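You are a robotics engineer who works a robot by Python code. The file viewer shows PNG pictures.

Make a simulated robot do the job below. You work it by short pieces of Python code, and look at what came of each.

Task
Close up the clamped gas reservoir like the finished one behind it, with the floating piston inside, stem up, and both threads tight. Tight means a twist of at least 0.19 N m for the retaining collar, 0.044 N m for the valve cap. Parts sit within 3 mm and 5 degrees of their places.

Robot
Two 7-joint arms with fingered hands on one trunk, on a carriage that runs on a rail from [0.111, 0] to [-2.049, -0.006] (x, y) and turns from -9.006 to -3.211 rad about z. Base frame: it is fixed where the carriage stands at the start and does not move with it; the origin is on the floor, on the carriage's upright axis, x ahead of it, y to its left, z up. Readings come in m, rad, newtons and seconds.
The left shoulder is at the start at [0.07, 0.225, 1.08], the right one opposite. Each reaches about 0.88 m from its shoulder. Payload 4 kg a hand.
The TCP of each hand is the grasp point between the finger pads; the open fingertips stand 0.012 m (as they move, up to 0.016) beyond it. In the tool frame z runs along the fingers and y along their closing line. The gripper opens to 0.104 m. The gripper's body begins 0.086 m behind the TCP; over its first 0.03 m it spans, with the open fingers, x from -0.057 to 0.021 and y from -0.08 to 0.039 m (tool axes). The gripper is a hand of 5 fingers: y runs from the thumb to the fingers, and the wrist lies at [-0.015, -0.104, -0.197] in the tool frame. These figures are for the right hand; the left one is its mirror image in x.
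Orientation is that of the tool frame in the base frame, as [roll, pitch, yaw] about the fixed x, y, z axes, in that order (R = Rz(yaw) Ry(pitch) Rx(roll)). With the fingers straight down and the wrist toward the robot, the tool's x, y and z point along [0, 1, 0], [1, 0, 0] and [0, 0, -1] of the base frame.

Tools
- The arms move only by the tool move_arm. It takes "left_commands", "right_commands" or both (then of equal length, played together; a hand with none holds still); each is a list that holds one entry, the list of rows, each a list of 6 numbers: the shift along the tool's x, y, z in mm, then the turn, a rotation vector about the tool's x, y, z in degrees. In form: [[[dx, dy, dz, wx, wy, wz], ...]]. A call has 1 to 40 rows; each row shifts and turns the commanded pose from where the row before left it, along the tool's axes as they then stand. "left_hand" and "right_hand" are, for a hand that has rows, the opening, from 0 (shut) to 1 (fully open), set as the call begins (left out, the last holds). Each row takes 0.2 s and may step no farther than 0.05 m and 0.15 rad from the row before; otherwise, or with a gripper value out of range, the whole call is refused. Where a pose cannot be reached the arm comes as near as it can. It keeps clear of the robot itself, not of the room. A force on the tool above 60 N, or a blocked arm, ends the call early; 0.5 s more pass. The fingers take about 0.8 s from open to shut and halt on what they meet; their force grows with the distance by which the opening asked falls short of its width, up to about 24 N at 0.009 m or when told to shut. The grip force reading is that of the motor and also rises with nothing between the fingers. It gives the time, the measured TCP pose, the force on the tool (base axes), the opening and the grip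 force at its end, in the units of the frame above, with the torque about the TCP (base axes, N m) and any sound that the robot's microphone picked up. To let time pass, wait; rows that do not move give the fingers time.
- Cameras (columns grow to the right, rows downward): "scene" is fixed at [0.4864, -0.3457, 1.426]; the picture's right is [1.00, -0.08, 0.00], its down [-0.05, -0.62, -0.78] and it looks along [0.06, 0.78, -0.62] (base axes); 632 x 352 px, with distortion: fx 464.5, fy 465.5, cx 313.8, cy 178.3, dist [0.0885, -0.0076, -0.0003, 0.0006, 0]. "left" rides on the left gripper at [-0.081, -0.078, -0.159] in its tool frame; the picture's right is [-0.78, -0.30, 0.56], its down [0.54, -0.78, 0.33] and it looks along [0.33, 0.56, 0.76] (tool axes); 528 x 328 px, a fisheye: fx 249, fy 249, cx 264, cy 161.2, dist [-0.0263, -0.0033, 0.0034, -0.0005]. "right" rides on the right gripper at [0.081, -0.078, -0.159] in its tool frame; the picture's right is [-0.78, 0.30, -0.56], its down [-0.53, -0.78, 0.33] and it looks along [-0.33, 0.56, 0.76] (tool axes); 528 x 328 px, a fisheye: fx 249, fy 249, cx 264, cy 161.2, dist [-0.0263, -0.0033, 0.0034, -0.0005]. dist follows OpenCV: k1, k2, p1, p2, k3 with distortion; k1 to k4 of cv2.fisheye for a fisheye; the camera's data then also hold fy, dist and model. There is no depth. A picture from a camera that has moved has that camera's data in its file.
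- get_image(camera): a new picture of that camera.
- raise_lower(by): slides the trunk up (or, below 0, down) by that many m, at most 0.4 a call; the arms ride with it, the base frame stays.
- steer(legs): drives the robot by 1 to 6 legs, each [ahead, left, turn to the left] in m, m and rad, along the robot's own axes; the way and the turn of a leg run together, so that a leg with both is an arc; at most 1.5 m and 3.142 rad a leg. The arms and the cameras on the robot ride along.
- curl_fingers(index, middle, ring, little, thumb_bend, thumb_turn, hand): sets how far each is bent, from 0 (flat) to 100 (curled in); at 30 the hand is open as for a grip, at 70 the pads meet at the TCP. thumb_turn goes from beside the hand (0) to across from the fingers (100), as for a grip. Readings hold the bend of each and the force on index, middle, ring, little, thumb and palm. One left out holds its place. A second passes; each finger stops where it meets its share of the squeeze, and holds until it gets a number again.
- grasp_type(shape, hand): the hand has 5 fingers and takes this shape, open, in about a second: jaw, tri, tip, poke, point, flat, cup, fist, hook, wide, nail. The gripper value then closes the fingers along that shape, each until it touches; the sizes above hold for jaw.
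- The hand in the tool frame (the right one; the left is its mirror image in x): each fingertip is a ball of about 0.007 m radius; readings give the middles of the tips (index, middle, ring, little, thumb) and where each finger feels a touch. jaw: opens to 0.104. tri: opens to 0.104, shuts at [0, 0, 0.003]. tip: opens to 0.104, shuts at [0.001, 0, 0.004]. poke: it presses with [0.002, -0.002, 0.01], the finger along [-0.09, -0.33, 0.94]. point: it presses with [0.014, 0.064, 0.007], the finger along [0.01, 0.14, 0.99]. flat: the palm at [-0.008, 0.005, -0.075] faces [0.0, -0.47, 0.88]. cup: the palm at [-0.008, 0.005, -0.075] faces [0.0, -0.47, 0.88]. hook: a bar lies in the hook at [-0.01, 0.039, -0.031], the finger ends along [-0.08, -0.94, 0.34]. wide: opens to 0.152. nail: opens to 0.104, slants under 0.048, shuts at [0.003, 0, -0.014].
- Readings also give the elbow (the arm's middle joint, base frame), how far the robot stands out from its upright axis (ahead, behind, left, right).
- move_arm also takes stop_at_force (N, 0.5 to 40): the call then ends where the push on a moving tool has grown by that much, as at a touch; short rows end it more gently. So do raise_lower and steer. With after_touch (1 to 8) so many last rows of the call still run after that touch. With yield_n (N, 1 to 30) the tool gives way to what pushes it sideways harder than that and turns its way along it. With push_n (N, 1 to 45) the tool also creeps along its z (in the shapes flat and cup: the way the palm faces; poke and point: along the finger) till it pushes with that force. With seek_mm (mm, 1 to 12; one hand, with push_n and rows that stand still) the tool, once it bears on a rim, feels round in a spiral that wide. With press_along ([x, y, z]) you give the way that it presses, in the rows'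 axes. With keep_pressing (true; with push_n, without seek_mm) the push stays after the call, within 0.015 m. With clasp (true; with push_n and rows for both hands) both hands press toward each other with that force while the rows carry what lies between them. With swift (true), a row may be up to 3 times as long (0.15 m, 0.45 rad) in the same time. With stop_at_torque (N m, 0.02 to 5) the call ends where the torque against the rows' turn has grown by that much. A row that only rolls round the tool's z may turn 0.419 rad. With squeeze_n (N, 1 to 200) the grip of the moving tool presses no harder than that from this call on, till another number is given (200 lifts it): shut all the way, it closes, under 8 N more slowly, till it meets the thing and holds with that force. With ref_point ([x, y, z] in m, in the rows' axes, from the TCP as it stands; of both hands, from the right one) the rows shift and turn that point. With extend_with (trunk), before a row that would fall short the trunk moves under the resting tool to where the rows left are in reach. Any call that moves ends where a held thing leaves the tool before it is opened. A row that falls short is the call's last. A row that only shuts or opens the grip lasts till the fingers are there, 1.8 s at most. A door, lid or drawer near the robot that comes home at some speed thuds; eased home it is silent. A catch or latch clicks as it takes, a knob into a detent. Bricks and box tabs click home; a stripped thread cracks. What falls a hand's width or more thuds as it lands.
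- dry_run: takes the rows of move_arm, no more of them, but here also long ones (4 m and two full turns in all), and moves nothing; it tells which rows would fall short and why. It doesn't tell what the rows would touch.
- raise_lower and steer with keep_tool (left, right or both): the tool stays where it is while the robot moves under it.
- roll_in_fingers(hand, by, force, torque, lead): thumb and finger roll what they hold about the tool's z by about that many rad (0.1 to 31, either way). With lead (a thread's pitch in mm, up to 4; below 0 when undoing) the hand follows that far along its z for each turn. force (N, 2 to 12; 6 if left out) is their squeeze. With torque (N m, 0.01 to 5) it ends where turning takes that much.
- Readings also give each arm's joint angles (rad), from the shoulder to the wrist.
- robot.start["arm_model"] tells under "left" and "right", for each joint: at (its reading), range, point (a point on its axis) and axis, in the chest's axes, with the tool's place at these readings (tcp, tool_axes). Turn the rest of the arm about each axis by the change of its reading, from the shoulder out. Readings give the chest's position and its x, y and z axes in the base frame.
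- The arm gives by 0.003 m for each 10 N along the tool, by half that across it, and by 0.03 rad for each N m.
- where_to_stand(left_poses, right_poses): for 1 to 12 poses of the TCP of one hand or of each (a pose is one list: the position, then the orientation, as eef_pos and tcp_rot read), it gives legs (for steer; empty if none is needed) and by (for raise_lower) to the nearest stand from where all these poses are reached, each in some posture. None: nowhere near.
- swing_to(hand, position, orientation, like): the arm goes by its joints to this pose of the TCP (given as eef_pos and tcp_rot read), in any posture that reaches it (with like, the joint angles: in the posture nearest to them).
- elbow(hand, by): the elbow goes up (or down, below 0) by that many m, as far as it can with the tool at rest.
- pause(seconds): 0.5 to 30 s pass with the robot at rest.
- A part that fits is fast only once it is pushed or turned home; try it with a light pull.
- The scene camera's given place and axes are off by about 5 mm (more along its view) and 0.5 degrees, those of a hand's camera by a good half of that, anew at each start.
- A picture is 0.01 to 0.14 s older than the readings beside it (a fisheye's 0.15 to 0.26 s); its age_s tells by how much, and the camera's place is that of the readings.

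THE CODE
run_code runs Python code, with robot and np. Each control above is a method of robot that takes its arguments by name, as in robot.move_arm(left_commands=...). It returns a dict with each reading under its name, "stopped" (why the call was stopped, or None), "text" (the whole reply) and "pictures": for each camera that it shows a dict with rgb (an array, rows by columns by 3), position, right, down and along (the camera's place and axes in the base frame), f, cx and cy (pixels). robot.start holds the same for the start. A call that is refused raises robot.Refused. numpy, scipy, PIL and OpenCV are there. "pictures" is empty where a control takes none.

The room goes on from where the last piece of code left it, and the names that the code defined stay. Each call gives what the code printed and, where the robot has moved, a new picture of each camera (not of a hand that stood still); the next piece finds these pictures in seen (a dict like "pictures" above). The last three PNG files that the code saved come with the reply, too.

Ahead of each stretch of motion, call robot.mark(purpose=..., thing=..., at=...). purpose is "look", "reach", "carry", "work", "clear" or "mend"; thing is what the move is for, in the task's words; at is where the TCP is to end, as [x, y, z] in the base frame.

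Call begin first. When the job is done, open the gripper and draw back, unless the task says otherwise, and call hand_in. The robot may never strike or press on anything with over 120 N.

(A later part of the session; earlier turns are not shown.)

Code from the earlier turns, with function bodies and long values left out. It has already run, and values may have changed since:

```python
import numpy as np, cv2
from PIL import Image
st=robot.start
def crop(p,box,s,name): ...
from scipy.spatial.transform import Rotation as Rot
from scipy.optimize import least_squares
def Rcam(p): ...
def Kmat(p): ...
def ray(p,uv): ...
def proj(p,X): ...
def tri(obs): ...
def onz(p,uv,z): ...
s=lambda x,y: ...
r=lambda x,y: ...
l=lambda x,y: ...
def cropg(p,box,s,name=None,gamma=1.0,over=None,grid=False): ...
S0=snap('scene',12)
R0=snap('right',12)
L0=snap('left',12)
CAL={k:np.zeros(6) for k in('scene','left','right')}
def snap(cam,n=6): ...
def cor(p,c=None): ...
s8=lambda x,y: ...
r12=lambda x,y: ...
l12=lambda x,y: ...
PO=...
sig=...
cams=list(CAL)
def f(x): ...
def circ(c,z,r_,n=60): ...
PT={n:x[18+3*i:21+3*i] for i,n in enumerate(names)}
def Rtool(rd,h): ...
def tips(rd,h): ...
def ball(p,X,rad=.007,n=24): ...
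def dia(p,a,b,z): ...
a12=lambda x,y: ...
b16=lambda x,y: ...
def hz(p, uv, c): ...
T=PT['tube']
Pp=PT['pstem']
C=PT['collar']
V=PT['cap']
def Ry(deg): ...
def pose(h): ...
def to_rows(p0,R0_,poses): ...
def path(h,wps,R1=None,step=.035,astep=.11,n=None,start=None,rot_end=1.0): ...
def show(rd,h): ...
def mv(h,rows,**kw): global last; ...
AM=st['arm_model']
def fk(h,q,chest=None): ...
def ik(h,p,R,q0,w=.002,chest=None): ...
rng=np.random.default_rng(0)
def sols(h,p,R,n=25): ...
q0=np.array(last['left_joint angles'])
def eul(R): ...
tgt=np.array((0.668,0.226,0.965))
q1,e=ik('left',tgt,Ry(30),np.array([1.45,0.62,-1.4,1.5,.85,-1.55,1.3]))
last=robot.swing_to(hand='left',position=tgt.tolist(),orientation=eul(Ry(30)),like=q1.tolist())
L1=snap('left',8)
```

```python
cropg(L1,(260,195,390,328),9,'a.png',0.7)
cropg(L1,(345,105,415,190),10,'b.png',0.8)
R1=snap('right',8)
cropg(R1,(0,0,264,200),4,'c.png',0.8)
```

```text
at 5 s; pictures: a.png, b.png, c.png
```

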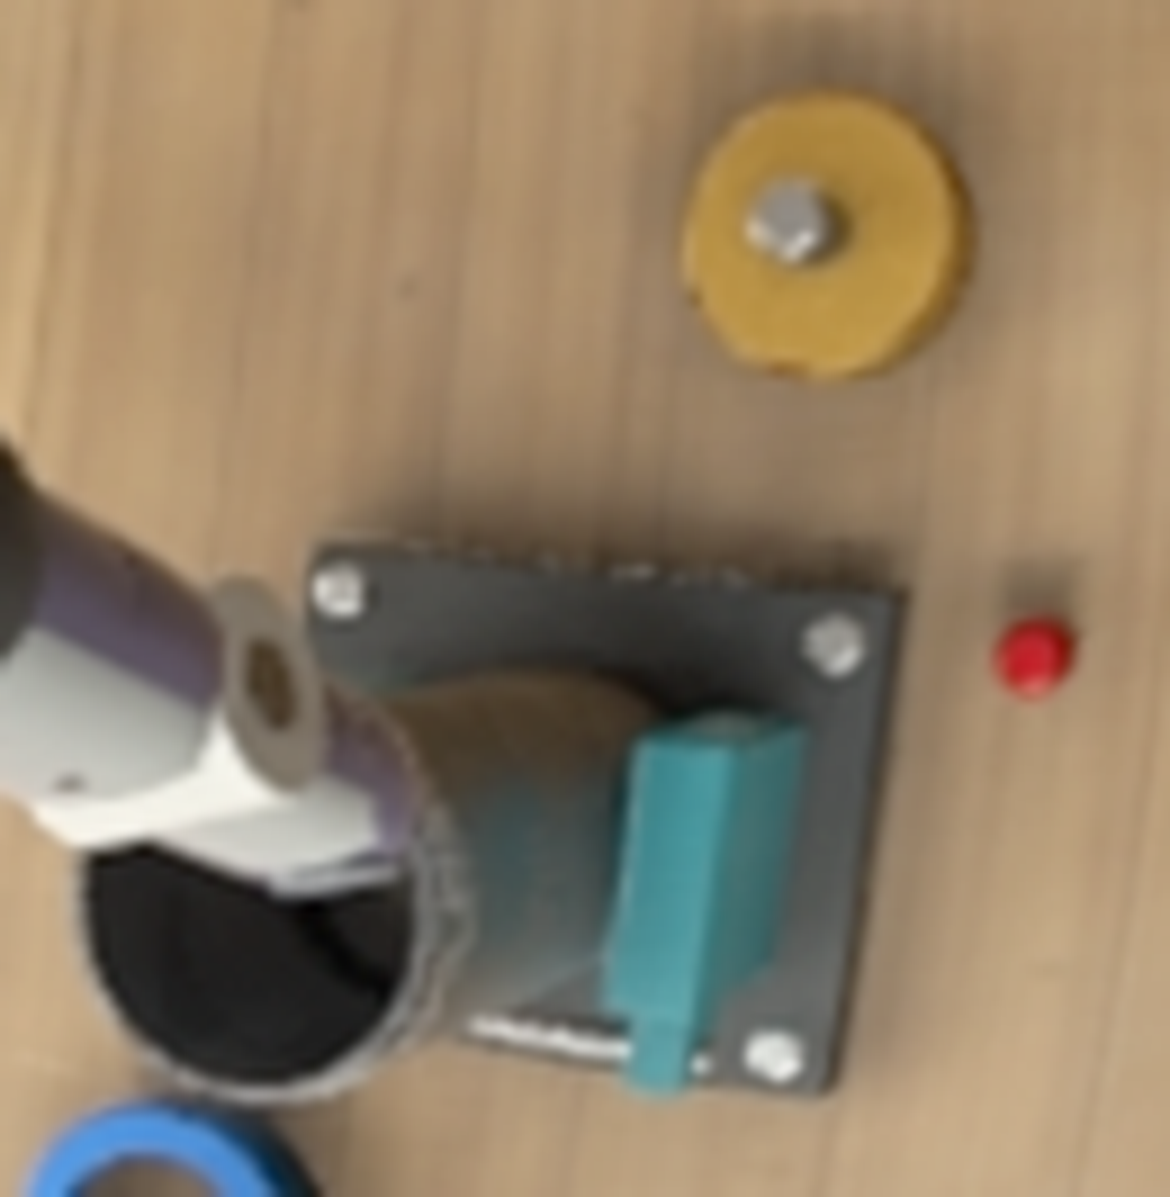

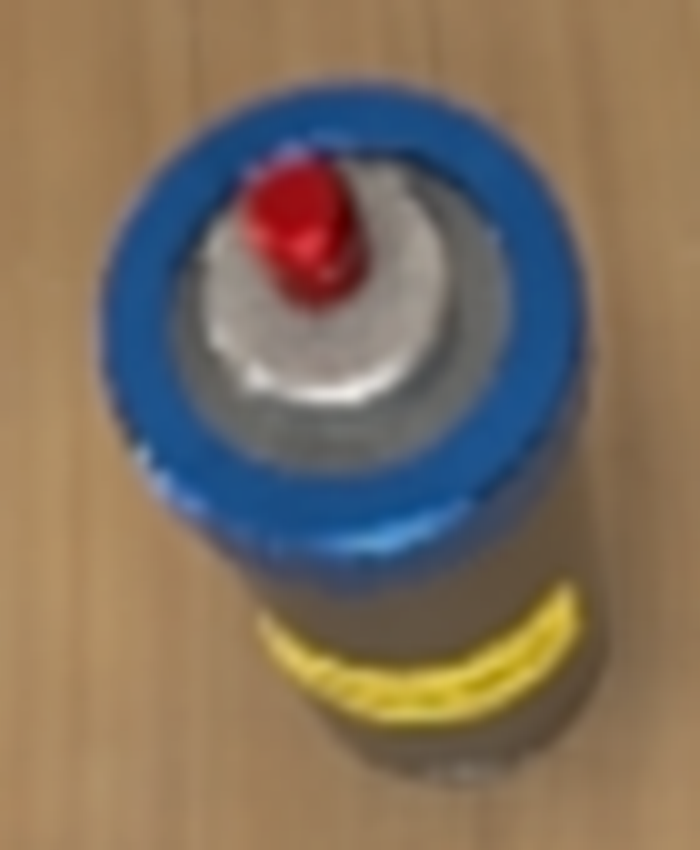

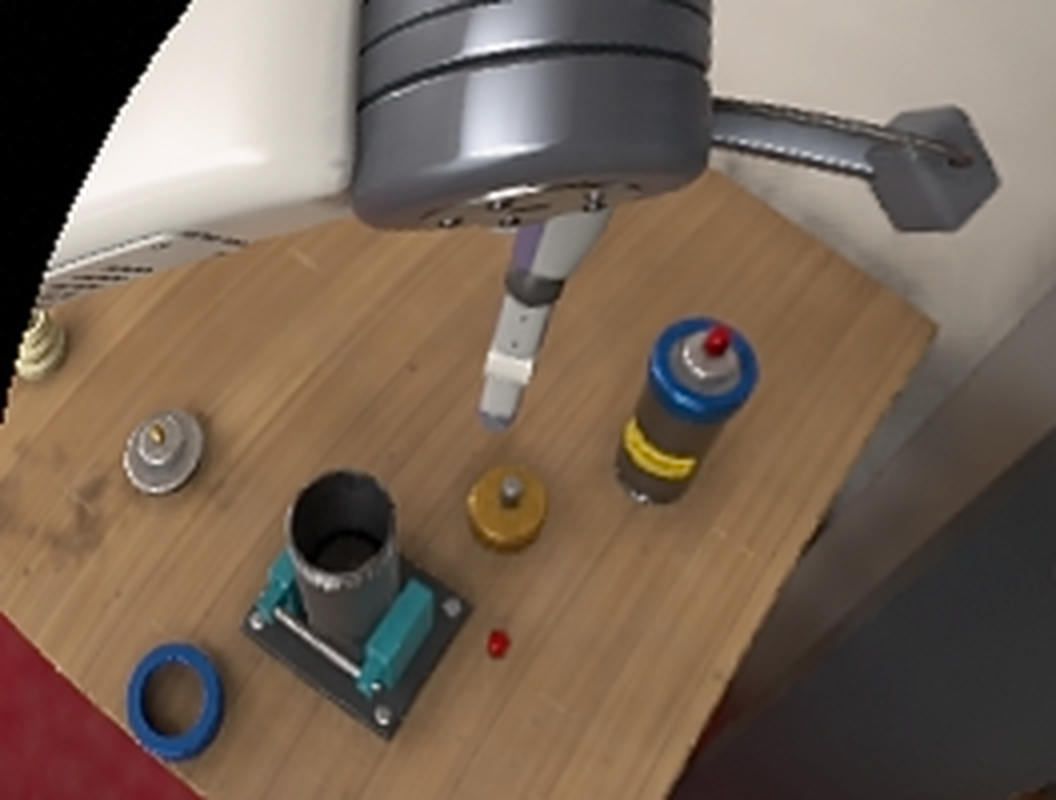

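```python
from scipy.ndimage import map_coordinates
def cc(x0,y0,s_): return lambda x,y:(x0+x/s_-.5,y0+y/s_-.5)
g=cc(260,195,9);g2=cc(345,105,10)
PO['pstem'].append((L1,g(790,219)));PO['cap'].append((L1,g(1034,657)));PO['bA'].append((L1,g(773,1055)));PO['bB'].append((L1,g(834,645)));PO['bD'].append((L1,g(338,591)));PO['fcap'].append((L1,g2(306,230)))
del PO['tube'],PO['collar']
def edges(p,c,z,r_,feat,sign=1,w=2.0,n=48,keep=None,thr=0):
    q=cor(p);X=circ(c,z,r_,n);uv=proj(q,X);uo=proj(q,circ(c,z,r_*1.05,n));tg=np.roll(uv,-1,0)-np.roll(uv,1,0)
    nr=np.c_[tg[:,1],-tg[:,0]];nr/=np.linalg.norm(nr,axis=1)[:,None];nr*=np.sign(((uo-uv)*nr).sum(1))[:,None]
    im=feat(p['rgb'].astype(float));ts=np.arange(-w-.5,w+.51,.1);out=[]
    for i in range(n):
        if keep is not None and not keep(X[i],uv[i]): continue
        if not(2<uv[i,0]<im.shape[1]-3 and 2<uv[i,1]<im.shape[0]-3): continue
        pr=map_coordinates(im,[uv[i,1]+ts*nr[i,1],uv[i,0]+ts*nr[i,0]],order=3,mode='nearest',prefilter=True) if False else None
        x0_,y0_=int(uv[i,0])-12,int(uv[i,1])-12;x0_=max(x0_,0);y0_=max(y0_,0)
        pr=map_coordinates(im[y0_:y0_+25,x0_:x0_+25],[uv[i,1]+ts*nr[i,1]-y0_,uv[i,0]+ts*nr[i,0]-x0_],order=3,mode='nearest')
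        gr=sign*(pr[10:]-pr[:-10]);k=gr.argmax()
        if 0<k<len(gr)-1 and gr[k]>thr: out.append(uv[i]+ts[k+5]*nr[i])
    return np.array(out)
gray=lambda a:a.mean(2);blue=lambda a:(a[...,2]-a[...,0])/(a.sum(2)+30)*300;red=lambda a:(a[...,0]-a[...,1])/(a.sum(2)+30)*300
gold=lambda a:(a[...,0]+a[...,1]-2*a[...,2])/(a.sum(2)+30)*300
CI={'tube':np.r_[T,.025],'collar':np.r_[C[:2],.757,.0205]};CO={'tube':[],'collar':[]}
def cres(p,cir,uv):
    d=np.atleast_2d(ray(p,uv));X=p['position']+d*((cir[2]-p['position'][2])/d[:,2])[:,None];v=X[:,:2]-cir[:2];rr=np.linalg.norm(v,axis=1)
    Y=np.c_[cir[:2]+v/rr[:,None]*cir[3],X[:,2]];tn=np.c_[-v[:,1],v[:,0],0*rr]/rr[:,None]*1e-4
    a=np.atleast_2d(proj(p,Y));t=np.atleast_2d(proj(p,Y+tn))-a;t/=np.linalg.norm(t,axis=1)[:,None]
    return (uv-a)[:,0]*t[:,1]-(uv-a)[:,1]*t[:,0]
EXTRA=[]
def ba(pr=True):
    names=list(PO);cn=list(CI);n0=18+3*len(names)
    def f(x):
        c={k:x[6*i:6*i+6] for i,k in enumerate(cams)};res=[c[k]/sig[k] for k in cams];cache={}
        def cp(p):
            if id(p) not in cache: cache[id(p)]=cor(p,c)
            return cache[id(p)]
        pt={n:x[18+3*i:21+3*i] for i,n in enumerate(names)};ci={n:x[n0+4*i:n0+4*i+4] for i,n in enumerate(cn)}
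        for n in names:
            for p,uv in PO[n]: res.append((proj(cp(p),pt[n])-uv)/.45)
        for n in cn:
            for p,uv in CO[n]: res.append(cres(cp(p),ci[n],uv)/(.3*np.sqrt(len(uv)/4)))
        for e in EXTRA: res.append(np.atleast_1d(e(pt,ci,cp)))
        return np.concatenate(res)
    x0=np.r_[np.concatenate([CAL[k] for k in cams]),np.concatenate([PT[n] if n in PT else tri(PO[n])[0] for n in names]),np.concatenate([CI[n] for n in cn])]
    o=least_squares(f,x0,x_scale=.01,loss='soft_l1',f_scale=1.5);x=o.x;sd=np.sqrt(np.diag(np.linalg.pinv(o.jac.T@o.jac)))
    for i,k in enumerate(cams):
        CAL[k]=x[6*i:6*i+6]
        if pr: print(k,np.round(CAL[k][:3]*1e3,1),np.round(np.degrees(CAL[k][3:]),2))
    for i,n in enumerate(names):
        PT[n]=x[18+3*i:21+3*i]
        if pr: print(n,PT[n].round(4),(sd[18+3*i:21+3*i]*1e3).round(1),'maxres',max(np.abs(proj(cor(p),PT[n])-uv).max() for p,uv in PO[n]).round(2))
    for i,n in enumerate(cn):
        CI[n]=x[n0+4*i:n0+4*i+4]
        if pr: print(n,CI[n].round(4),(sd[n0+4*i:n0+4*i+4]*1e3).round(1),'rms',[np.sqrt((cres(cor(p),CI[n],uv)**2).mean()).round(2) for p,uv in CO[n]])
for p in (S0,R0,L0):
    CO['tube'].append((p,edges(p,T,T[2],.025,gray,1,1.5,thr=8)))
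    CO['collar'].append((p,edges(p,C,.757,.0205,lambda a:a[...,2]-.5*a[...,0],1,1.5,thr=8)))
CO['tube'].append((L1,edges(L1,T,T[2],.025,gray,1,2.5,keep=lambda X,uv:uv[1]>293,thr=8)))
ba()
T=CI['tube'];Pp=PT['pstem']
cropg(cor(L1),(260,195,390,328),9,'a.png',0.7,[circ(T,T[2],T[3]),circ(Pp,Pp[2],.006,20),circ(Pp,Pp[2]-.02,.0235),circ(CI['collar'],*CI['collar'][2:])])
```

```text
scene [ 2.9  1.5 14.9] [-0.22  0.54  0.1 ]
left [-1.6 -1.1  1.4] [-0.   -0.07  0.03]
right [2.7 2.6 0.5] [-0.23  0.2   0.06]
pstem [0.6846 0.2138 0.7839] [1.7 2.1 3.3] maxres 0.71
valve [0.5845 0.4172 0.7819] [1.9 1.9 3.4] maxres 0.41
cap [0.6167 0.1728 0.751 ] [1.8 2.2 3.1] maxres 0.2
fcap [0.77   0.1568 0.8814] [1.8 2.1 3.2] maxres 0.34
bA [0.5456 0.2061 0.7565] [1.9 2.2 3. ] maxres 0.26
bB [0.6171 0.206  0.757 ] [1.8 2.2 3.4] maxres 0.11
bC [0.5448 0.2973 0.7586] [1.9 2.1 3.2] maxres 0.2
bD [0.6183 0.2975 0.7569] [1.7 2.  3.2] maxres 0.39
tube [0.5823 0.2512 0.8662 0.025 ] [1.7 1.9 2.7 0.2] rms [np.float64(0.38), np.float64(0.45), np.float64(0.58), np.float64(0.38)]
collar [0.4822 0.315  0.7577 0.0203] [1.9 2.  2.9 0.2] rms [np.float64(0.16), np.float64(0.17), np.float64(0.19)]
at 5 s; pictures: a.png
```

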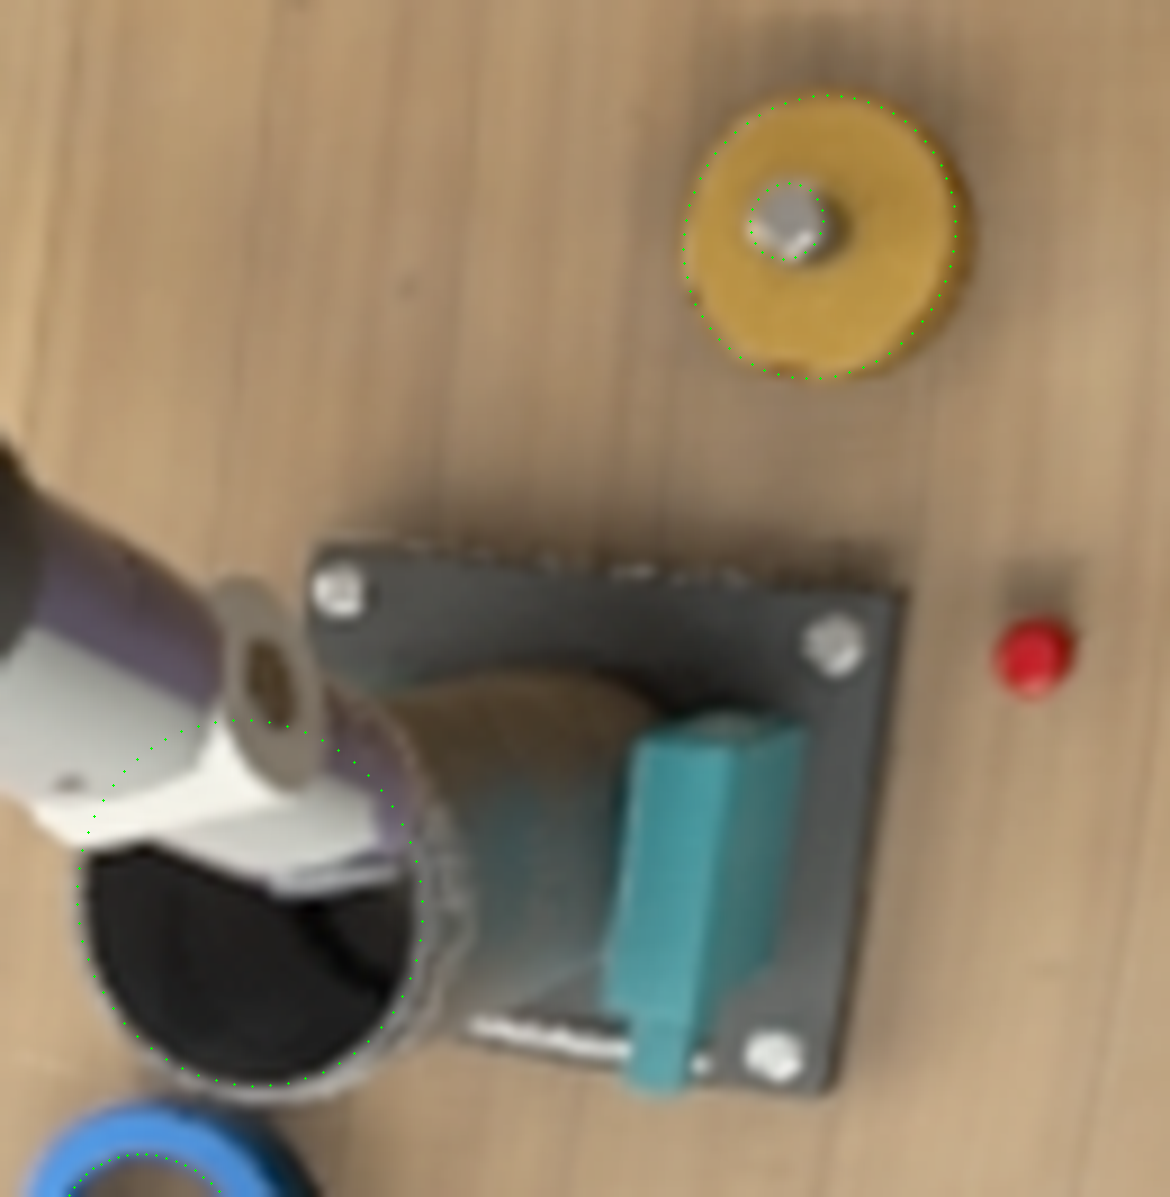

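```python
mv('left',path('left',[(0.681,0.216,0.88),(0.6846,0.2138,0.803)],Ry(30),step=.03),left_hand=0.3)
print(last['left_fingertips'],last['left_joint angles'])
L2=snap('left',8);S2=snap('scene',8);R2=snap('right',8);rd2=last
ov=[circ(Pp,Pp[2],.006,20),circ(Pp,Pp[2]-.02,.0235)]
p=cor(L2);cropg(p,(220,120,340,240),9,'a.png',0.7,ov+[ball(p,X) for X in tips(last,'left')[[0,4]]])
p=cor(S2);cropg(p,(320,190,450,300),9,'b.png',0.7,ov+[ball(p,X) for X in tips(last,'left')[[0,4]]])
```

```text
left t 7.0 stopped None pos [0.6855, 0.2137, 0.8047] yaw 30.0 zaxis [ 0.001 -0.003 -1.   ] F [0.0, -1.1, -0.5] Tq [0.03, -0.01, 0.02] open 0.0298 ff [0.0, 0.0, 0.0, 0.0, 0.0, 0.0]
[[0.0002, 0.0214, 0.0038], [0.0095, -0.0041, -0.0475], [0.0253, -0.0063, -0.0556], [0.0361, -0.0083, -0.0616], [0.0006, -0.0224, 0.0029]] [1.312, 0.586, -1.414, 1.426, 0.721, -1.419, 1.407]
at 7 s; pictures: scene, left, a.png, b.png
```

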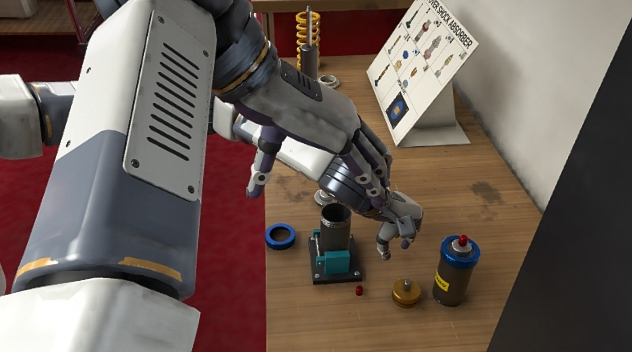

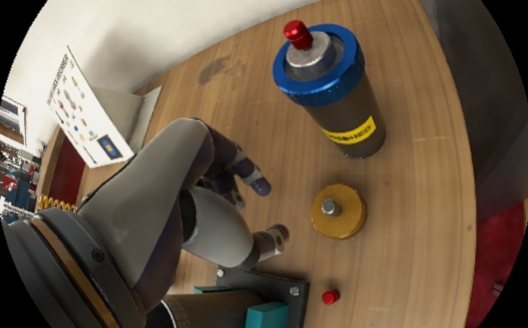

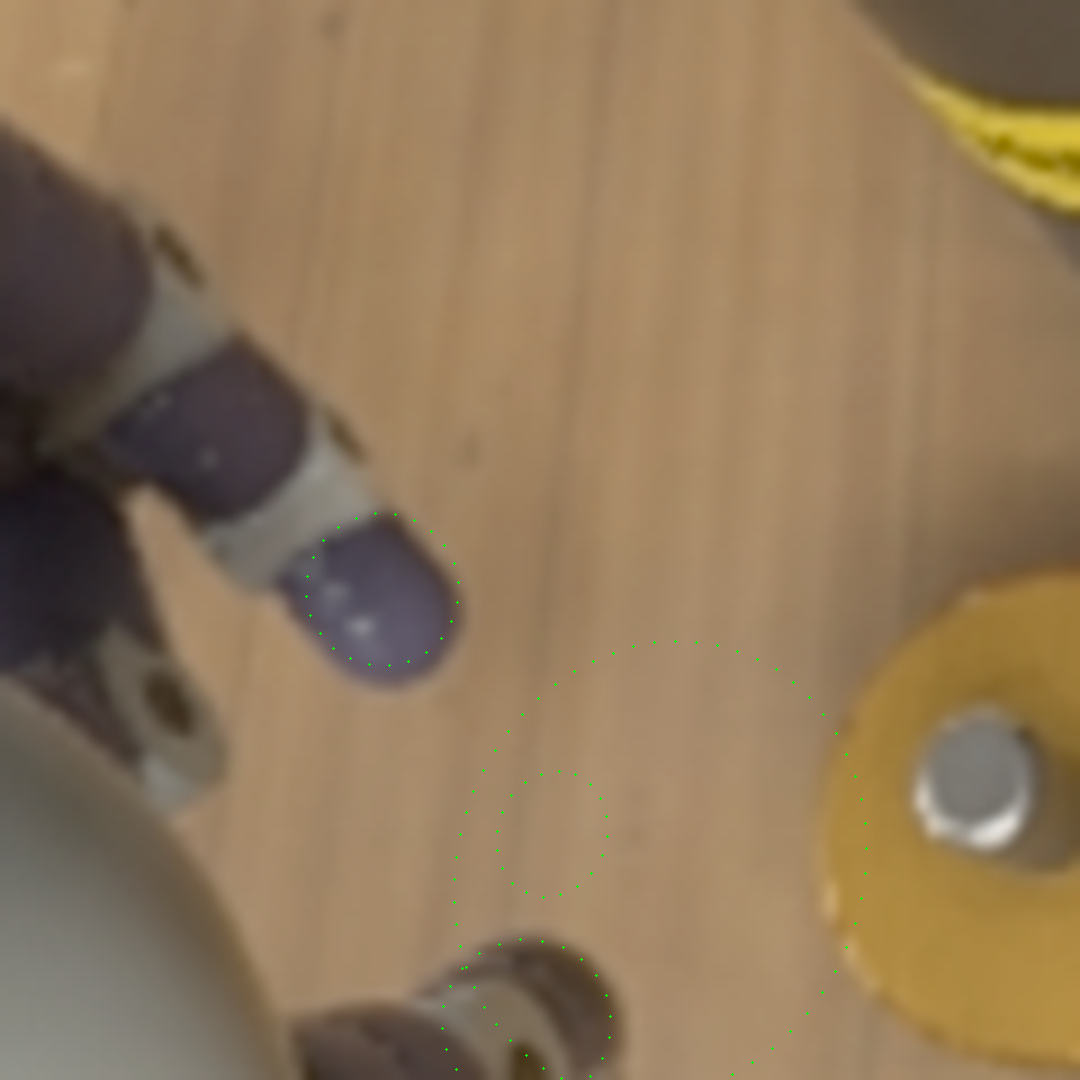

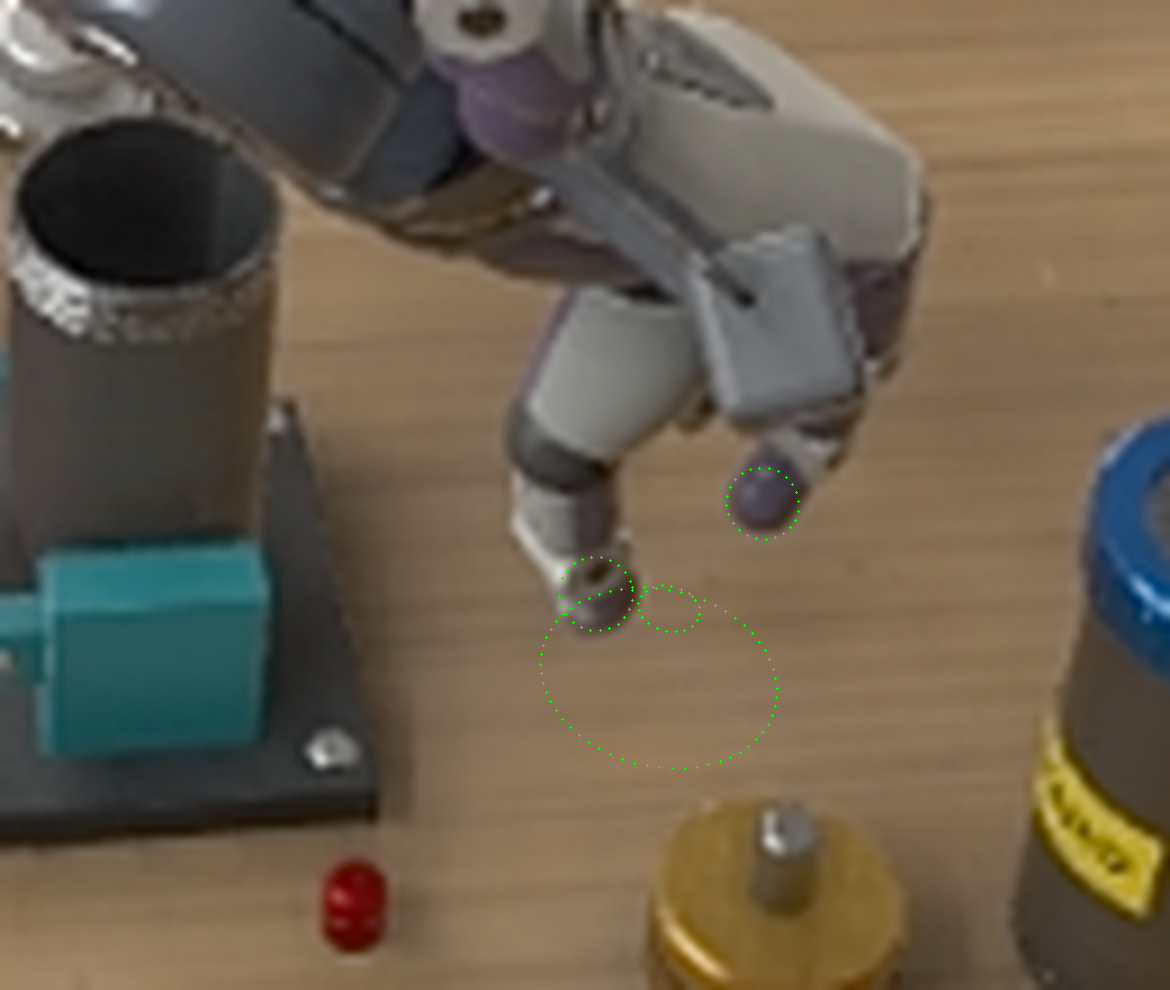

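```python
print(last['text'][-400:])
L2=snap('left',8);S2=snap('scene',8);R2=snap('right',8)
ga=cc(220,120,9);gb=cc(320,190,9)
X,e=tri([(cor(L2),ga(975,778)),(cor(S2),gb(788,828))]);print(X,e)
print(onz(cor(L2),ga(975,778),.784),onz(cor(S2),gb(788,828),.784))
d=np.abs(S2['rgb'].astype(int)-S0['rgb']).sum(2).clip(0,255).astype(np.uint8)
Image.fromarray(d).resize((1264,704)).save('a.png')
cropg(cor(L2),(200,10,420,328),4,'b.png',0.7,[circ(X,X[2],.006,20),circ(X,X[2]-.02,.0235)]+[PT[k] for k in('cap','bB','bD','fcap')])
cropg(R2,(0,0,264,200),4,'c.png',0.8)
```

```text
: [1.908, 0.253, -1.251, 1.655, -1.857, 1.824, -1.826]
right_elbow: [0.3823, -0.2914, 1.201]
left joints allow a turn about the tool's z of: [2.269, -1.396]
trunk travel left (down, up): [-0.575, 0.365]
robot x, y, heading: [-0.0021, -0.0008, 0.0]
stands out: [0.731, 2.269, 0.47, 0.359]
chest position: [0.0001, -0.0003, 1.0829]
chest axes: [[1.0, 0.0, 0.0001], [0.0, 1.0, 0.0], [-0.0001, 0.0, 1.0]]
[0.69931879 0.18104166 0.75686534] [array([ 1.8, -4.5]), array([-2.5, -0.4])]
[0.69032436 0.17225899 0.784     ] [0.69465064 0.15856589 0.784     ]
at 7 s; pictures: a.png, b.png, c.png
```

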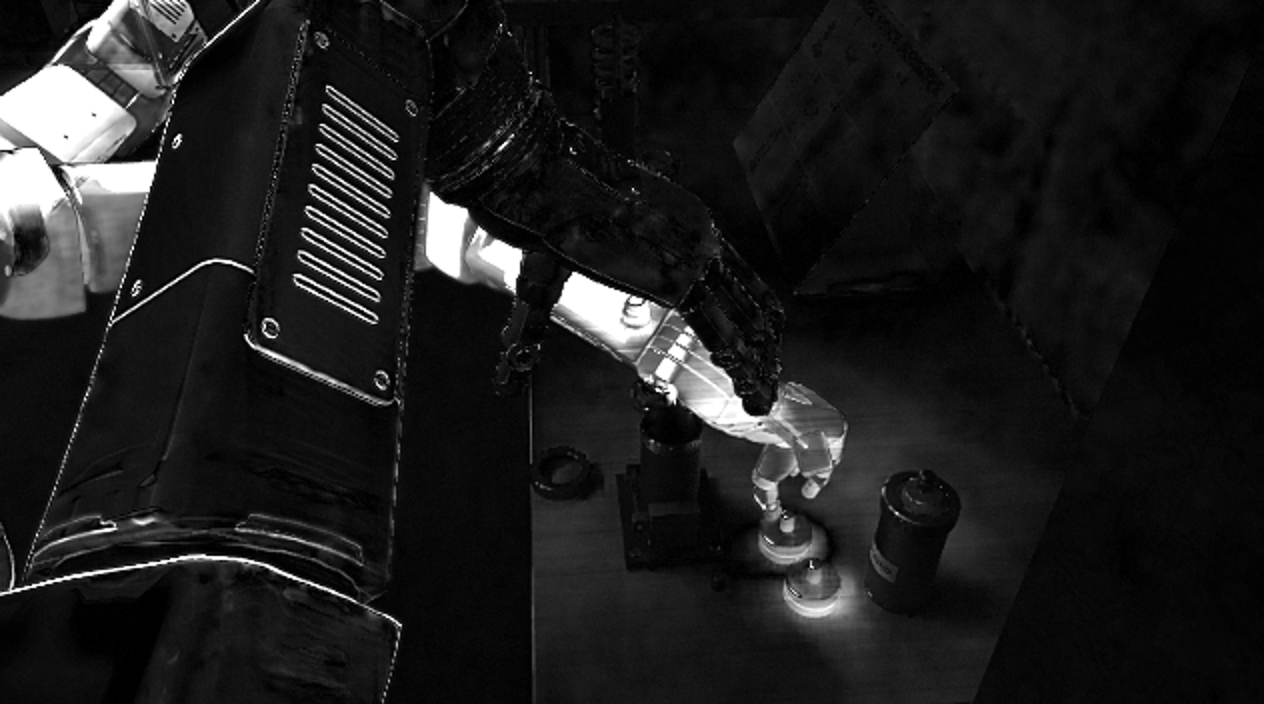

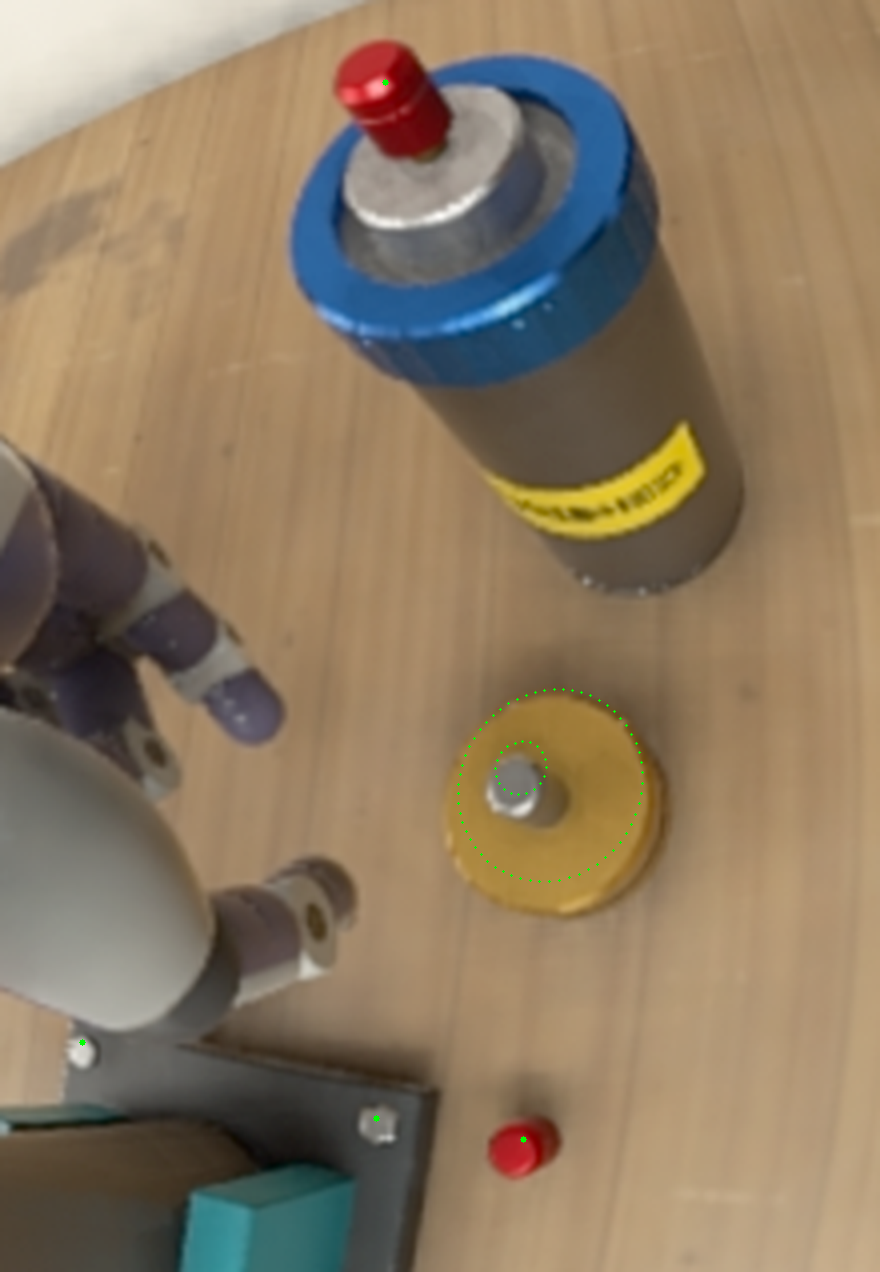

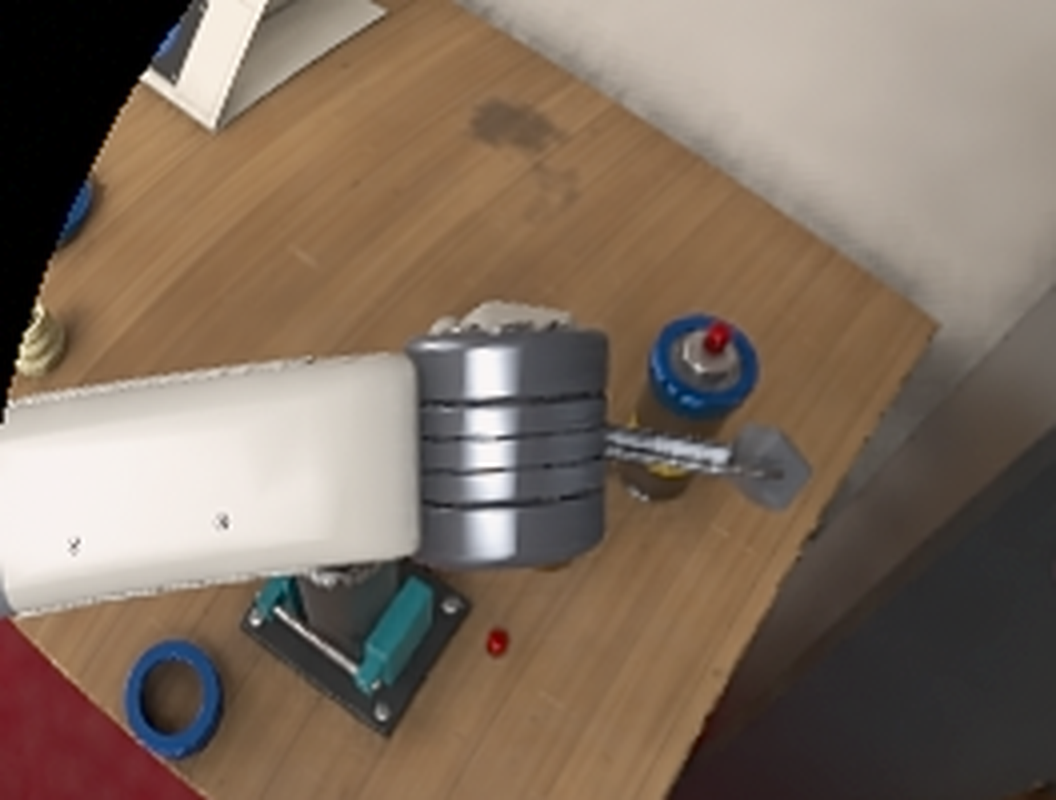

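```python
print(L2['age_s'],S2['age_s'],last['clock'])
last=robot.pause(seconds=0.5);show(last,'left')
L2b=snap('left',8);S2b=snap('scene',8);print(L2b['age_s'],S2b['age_s'])
cropg(L2b,(280,10,420,328),4,'a.png',0.7)
cropg(S2b,(320,220,450,320),9,'b.png',0.7)
```

```text
0.169 0.106 7.0
left t 7.6 stopped None pos [0.6854, 0.2134, 0.8046] yaw 30.0 zaxis [ 0.001 -0.003 -1.   ] F [-0.1, 0.1, 0.6] Tq [-0.01, -0.02, 0.0] open 0.0316 ff [0.1, 0.0, 0.0, 0.0, 0.1, 0.0]
0.177 0.08
at 8 s; pictures: scene, a.png, b.png
```

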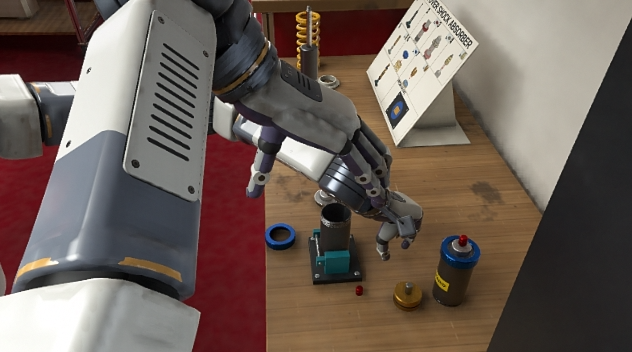

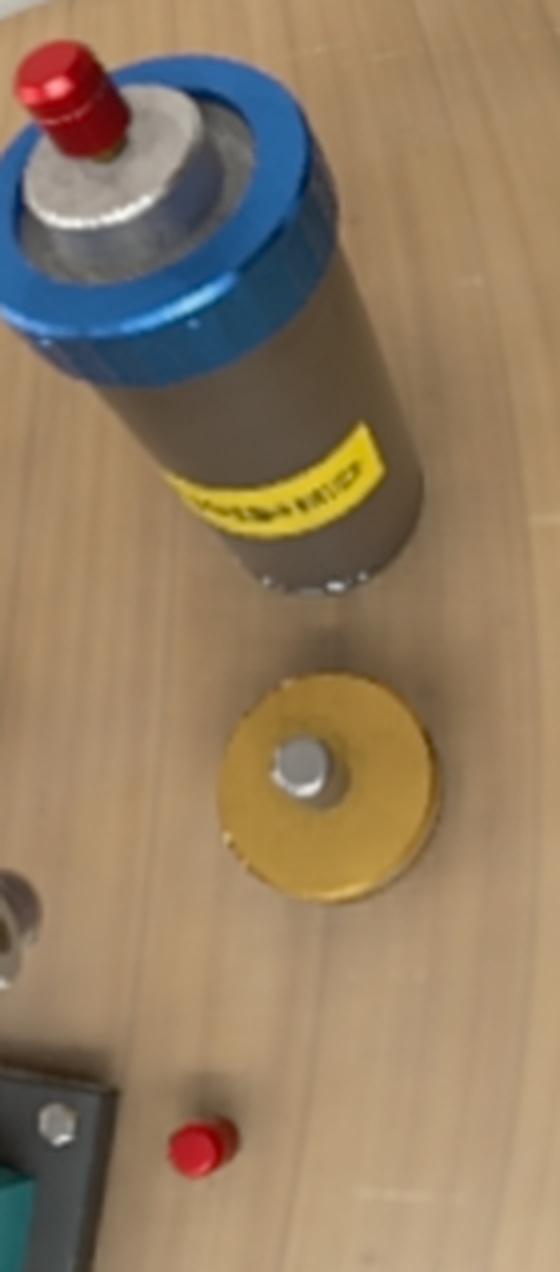

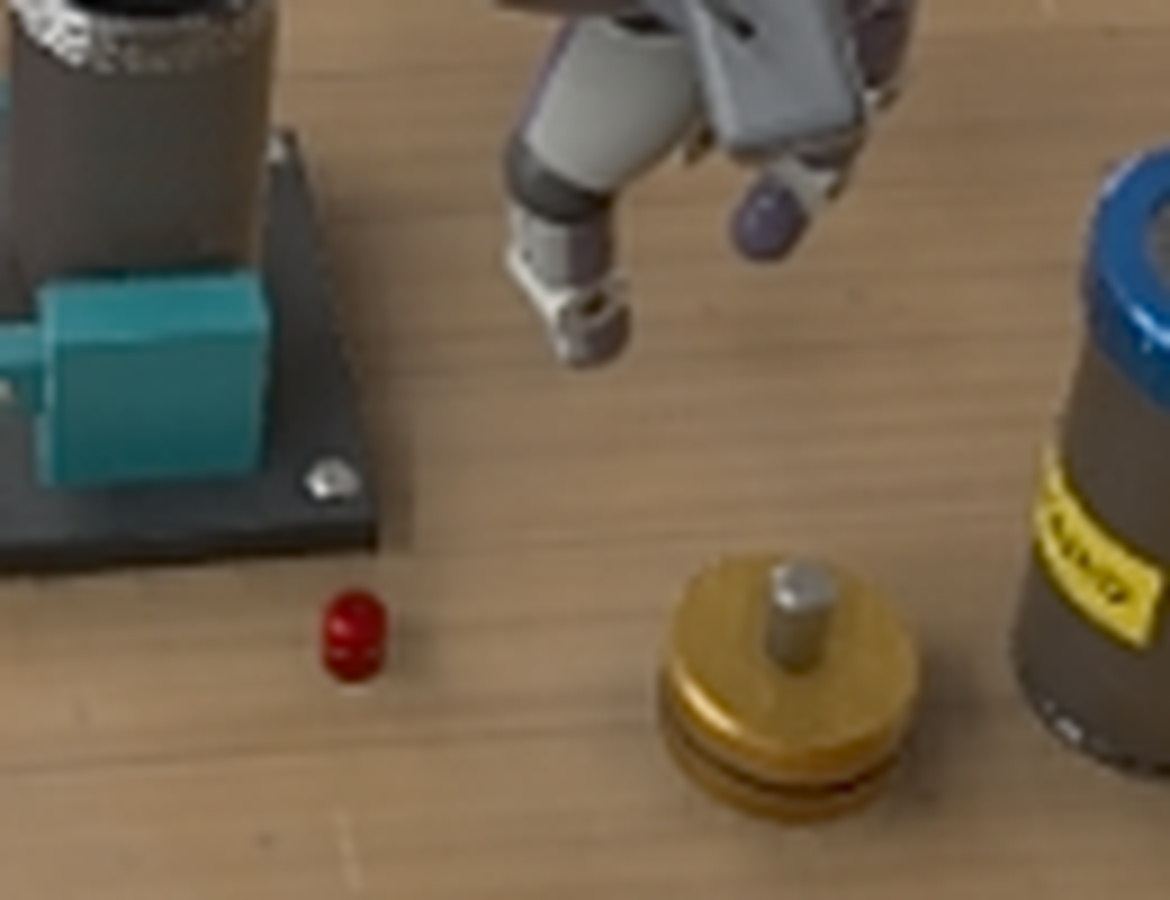

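```python
ga=cc(280,10,4);gb=cc(320,220,9)
rd2=last
PO['pstem2']=[(L2b,ga(301,766)),(S2b,gb(803,586))]
PO['bB'].append((L2b,ga(58,1124)));PO['cap'].append((L2b,ga(202,1147)));PO['bD'].append((L2b,cc(200,10,4)(82,1053)))
del PO['fcap']
CI['fin']=np.r_[.77,.1568,.8595,.0203];CO['fin']=[]
EXTRA.append(lambda pt,ci,cp:(pt['pstem2'][2]-pt['pstem'][2])/.0003)
ba()
p=cor(L2b);F=CI['fin']
cropg(p,(265,10,385,120),9,'a.png',0.7,[circ(F,F[2],F[3]),circ(F,F[2],.0303)])
cropg(p,(235,165,305,255),12,'b.png',0.7,[ball(p,X) for X in tips(last,'left')[[0,4]]])
p=cor(S2b);cropg(p,(365,230,425,270),18,'c.png',0.7,[ball(p,X) for X in tips(last,'left')[[0,4]]])
print(last['left_fingertips'])
```

```text
scene [ 2.8  1.8 15.2] [-0.2   0.48  0.43]
left [-2.5 -1.8  2.4] [-0.28  0.09  0.18]
right [1.5 2.4 0.2] [-0.34  0.14 -0.01]
pstem [0.6833 0.2147 0.7822] [1.8 1.8 3.2] maxres 0.56
valve [0.5831 0.4182 0.7808] [1.8 1.8 3.3] maxres 0.32
cap [0.6146 0.1735 0.7501] [1.8 1.8 2.9] maxres 0.39
bA [0.5439 0.207  0.7554] [1.8 1.9 2.9] maxres 0.34
bB [0.6153 0.2065 0.7557] [1.7 1.9 3. ] maxres 0.32
bC [0.5431 0.2983 0.7577] [1.8 1.8 3.1] maxres 0.2
bD [0.6159 0.2981 0.7562] [1.7 1.8 2.8] maxres 1.0
pstem2 [0.6939 0.152  0.7822] [1.8 1.8 3.2] maxres 0.22
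tube [0.5811 0.2523 0.865  0.025 ] [1.6 1.7 2.6 0.2] rms [np.float64(0.39), np.float64(0.46), np.float64(0.6), np.float64(0.36)]
collar [0.4805 0.316  0.7573 0.0203] [1.8 1.7 2.8 0.2] rms [np.float64(0.17), np.float64(0.17), np.float64(0.21)]
fin [0.7948 0.1192 0.8727 0.0321] [0. 0. 0. 0.] rms []
[[0.0002, 0.0228, 0.0037], [0.0095, -0.0041, -0.0475], [0.0253, -0.0063, -0.0556], [0.0361, -0.0083, -0.0616], [-0.0004, -0.0237, 0.0028]]
at 8 s; pictures: a.png, b.png, c.png
```

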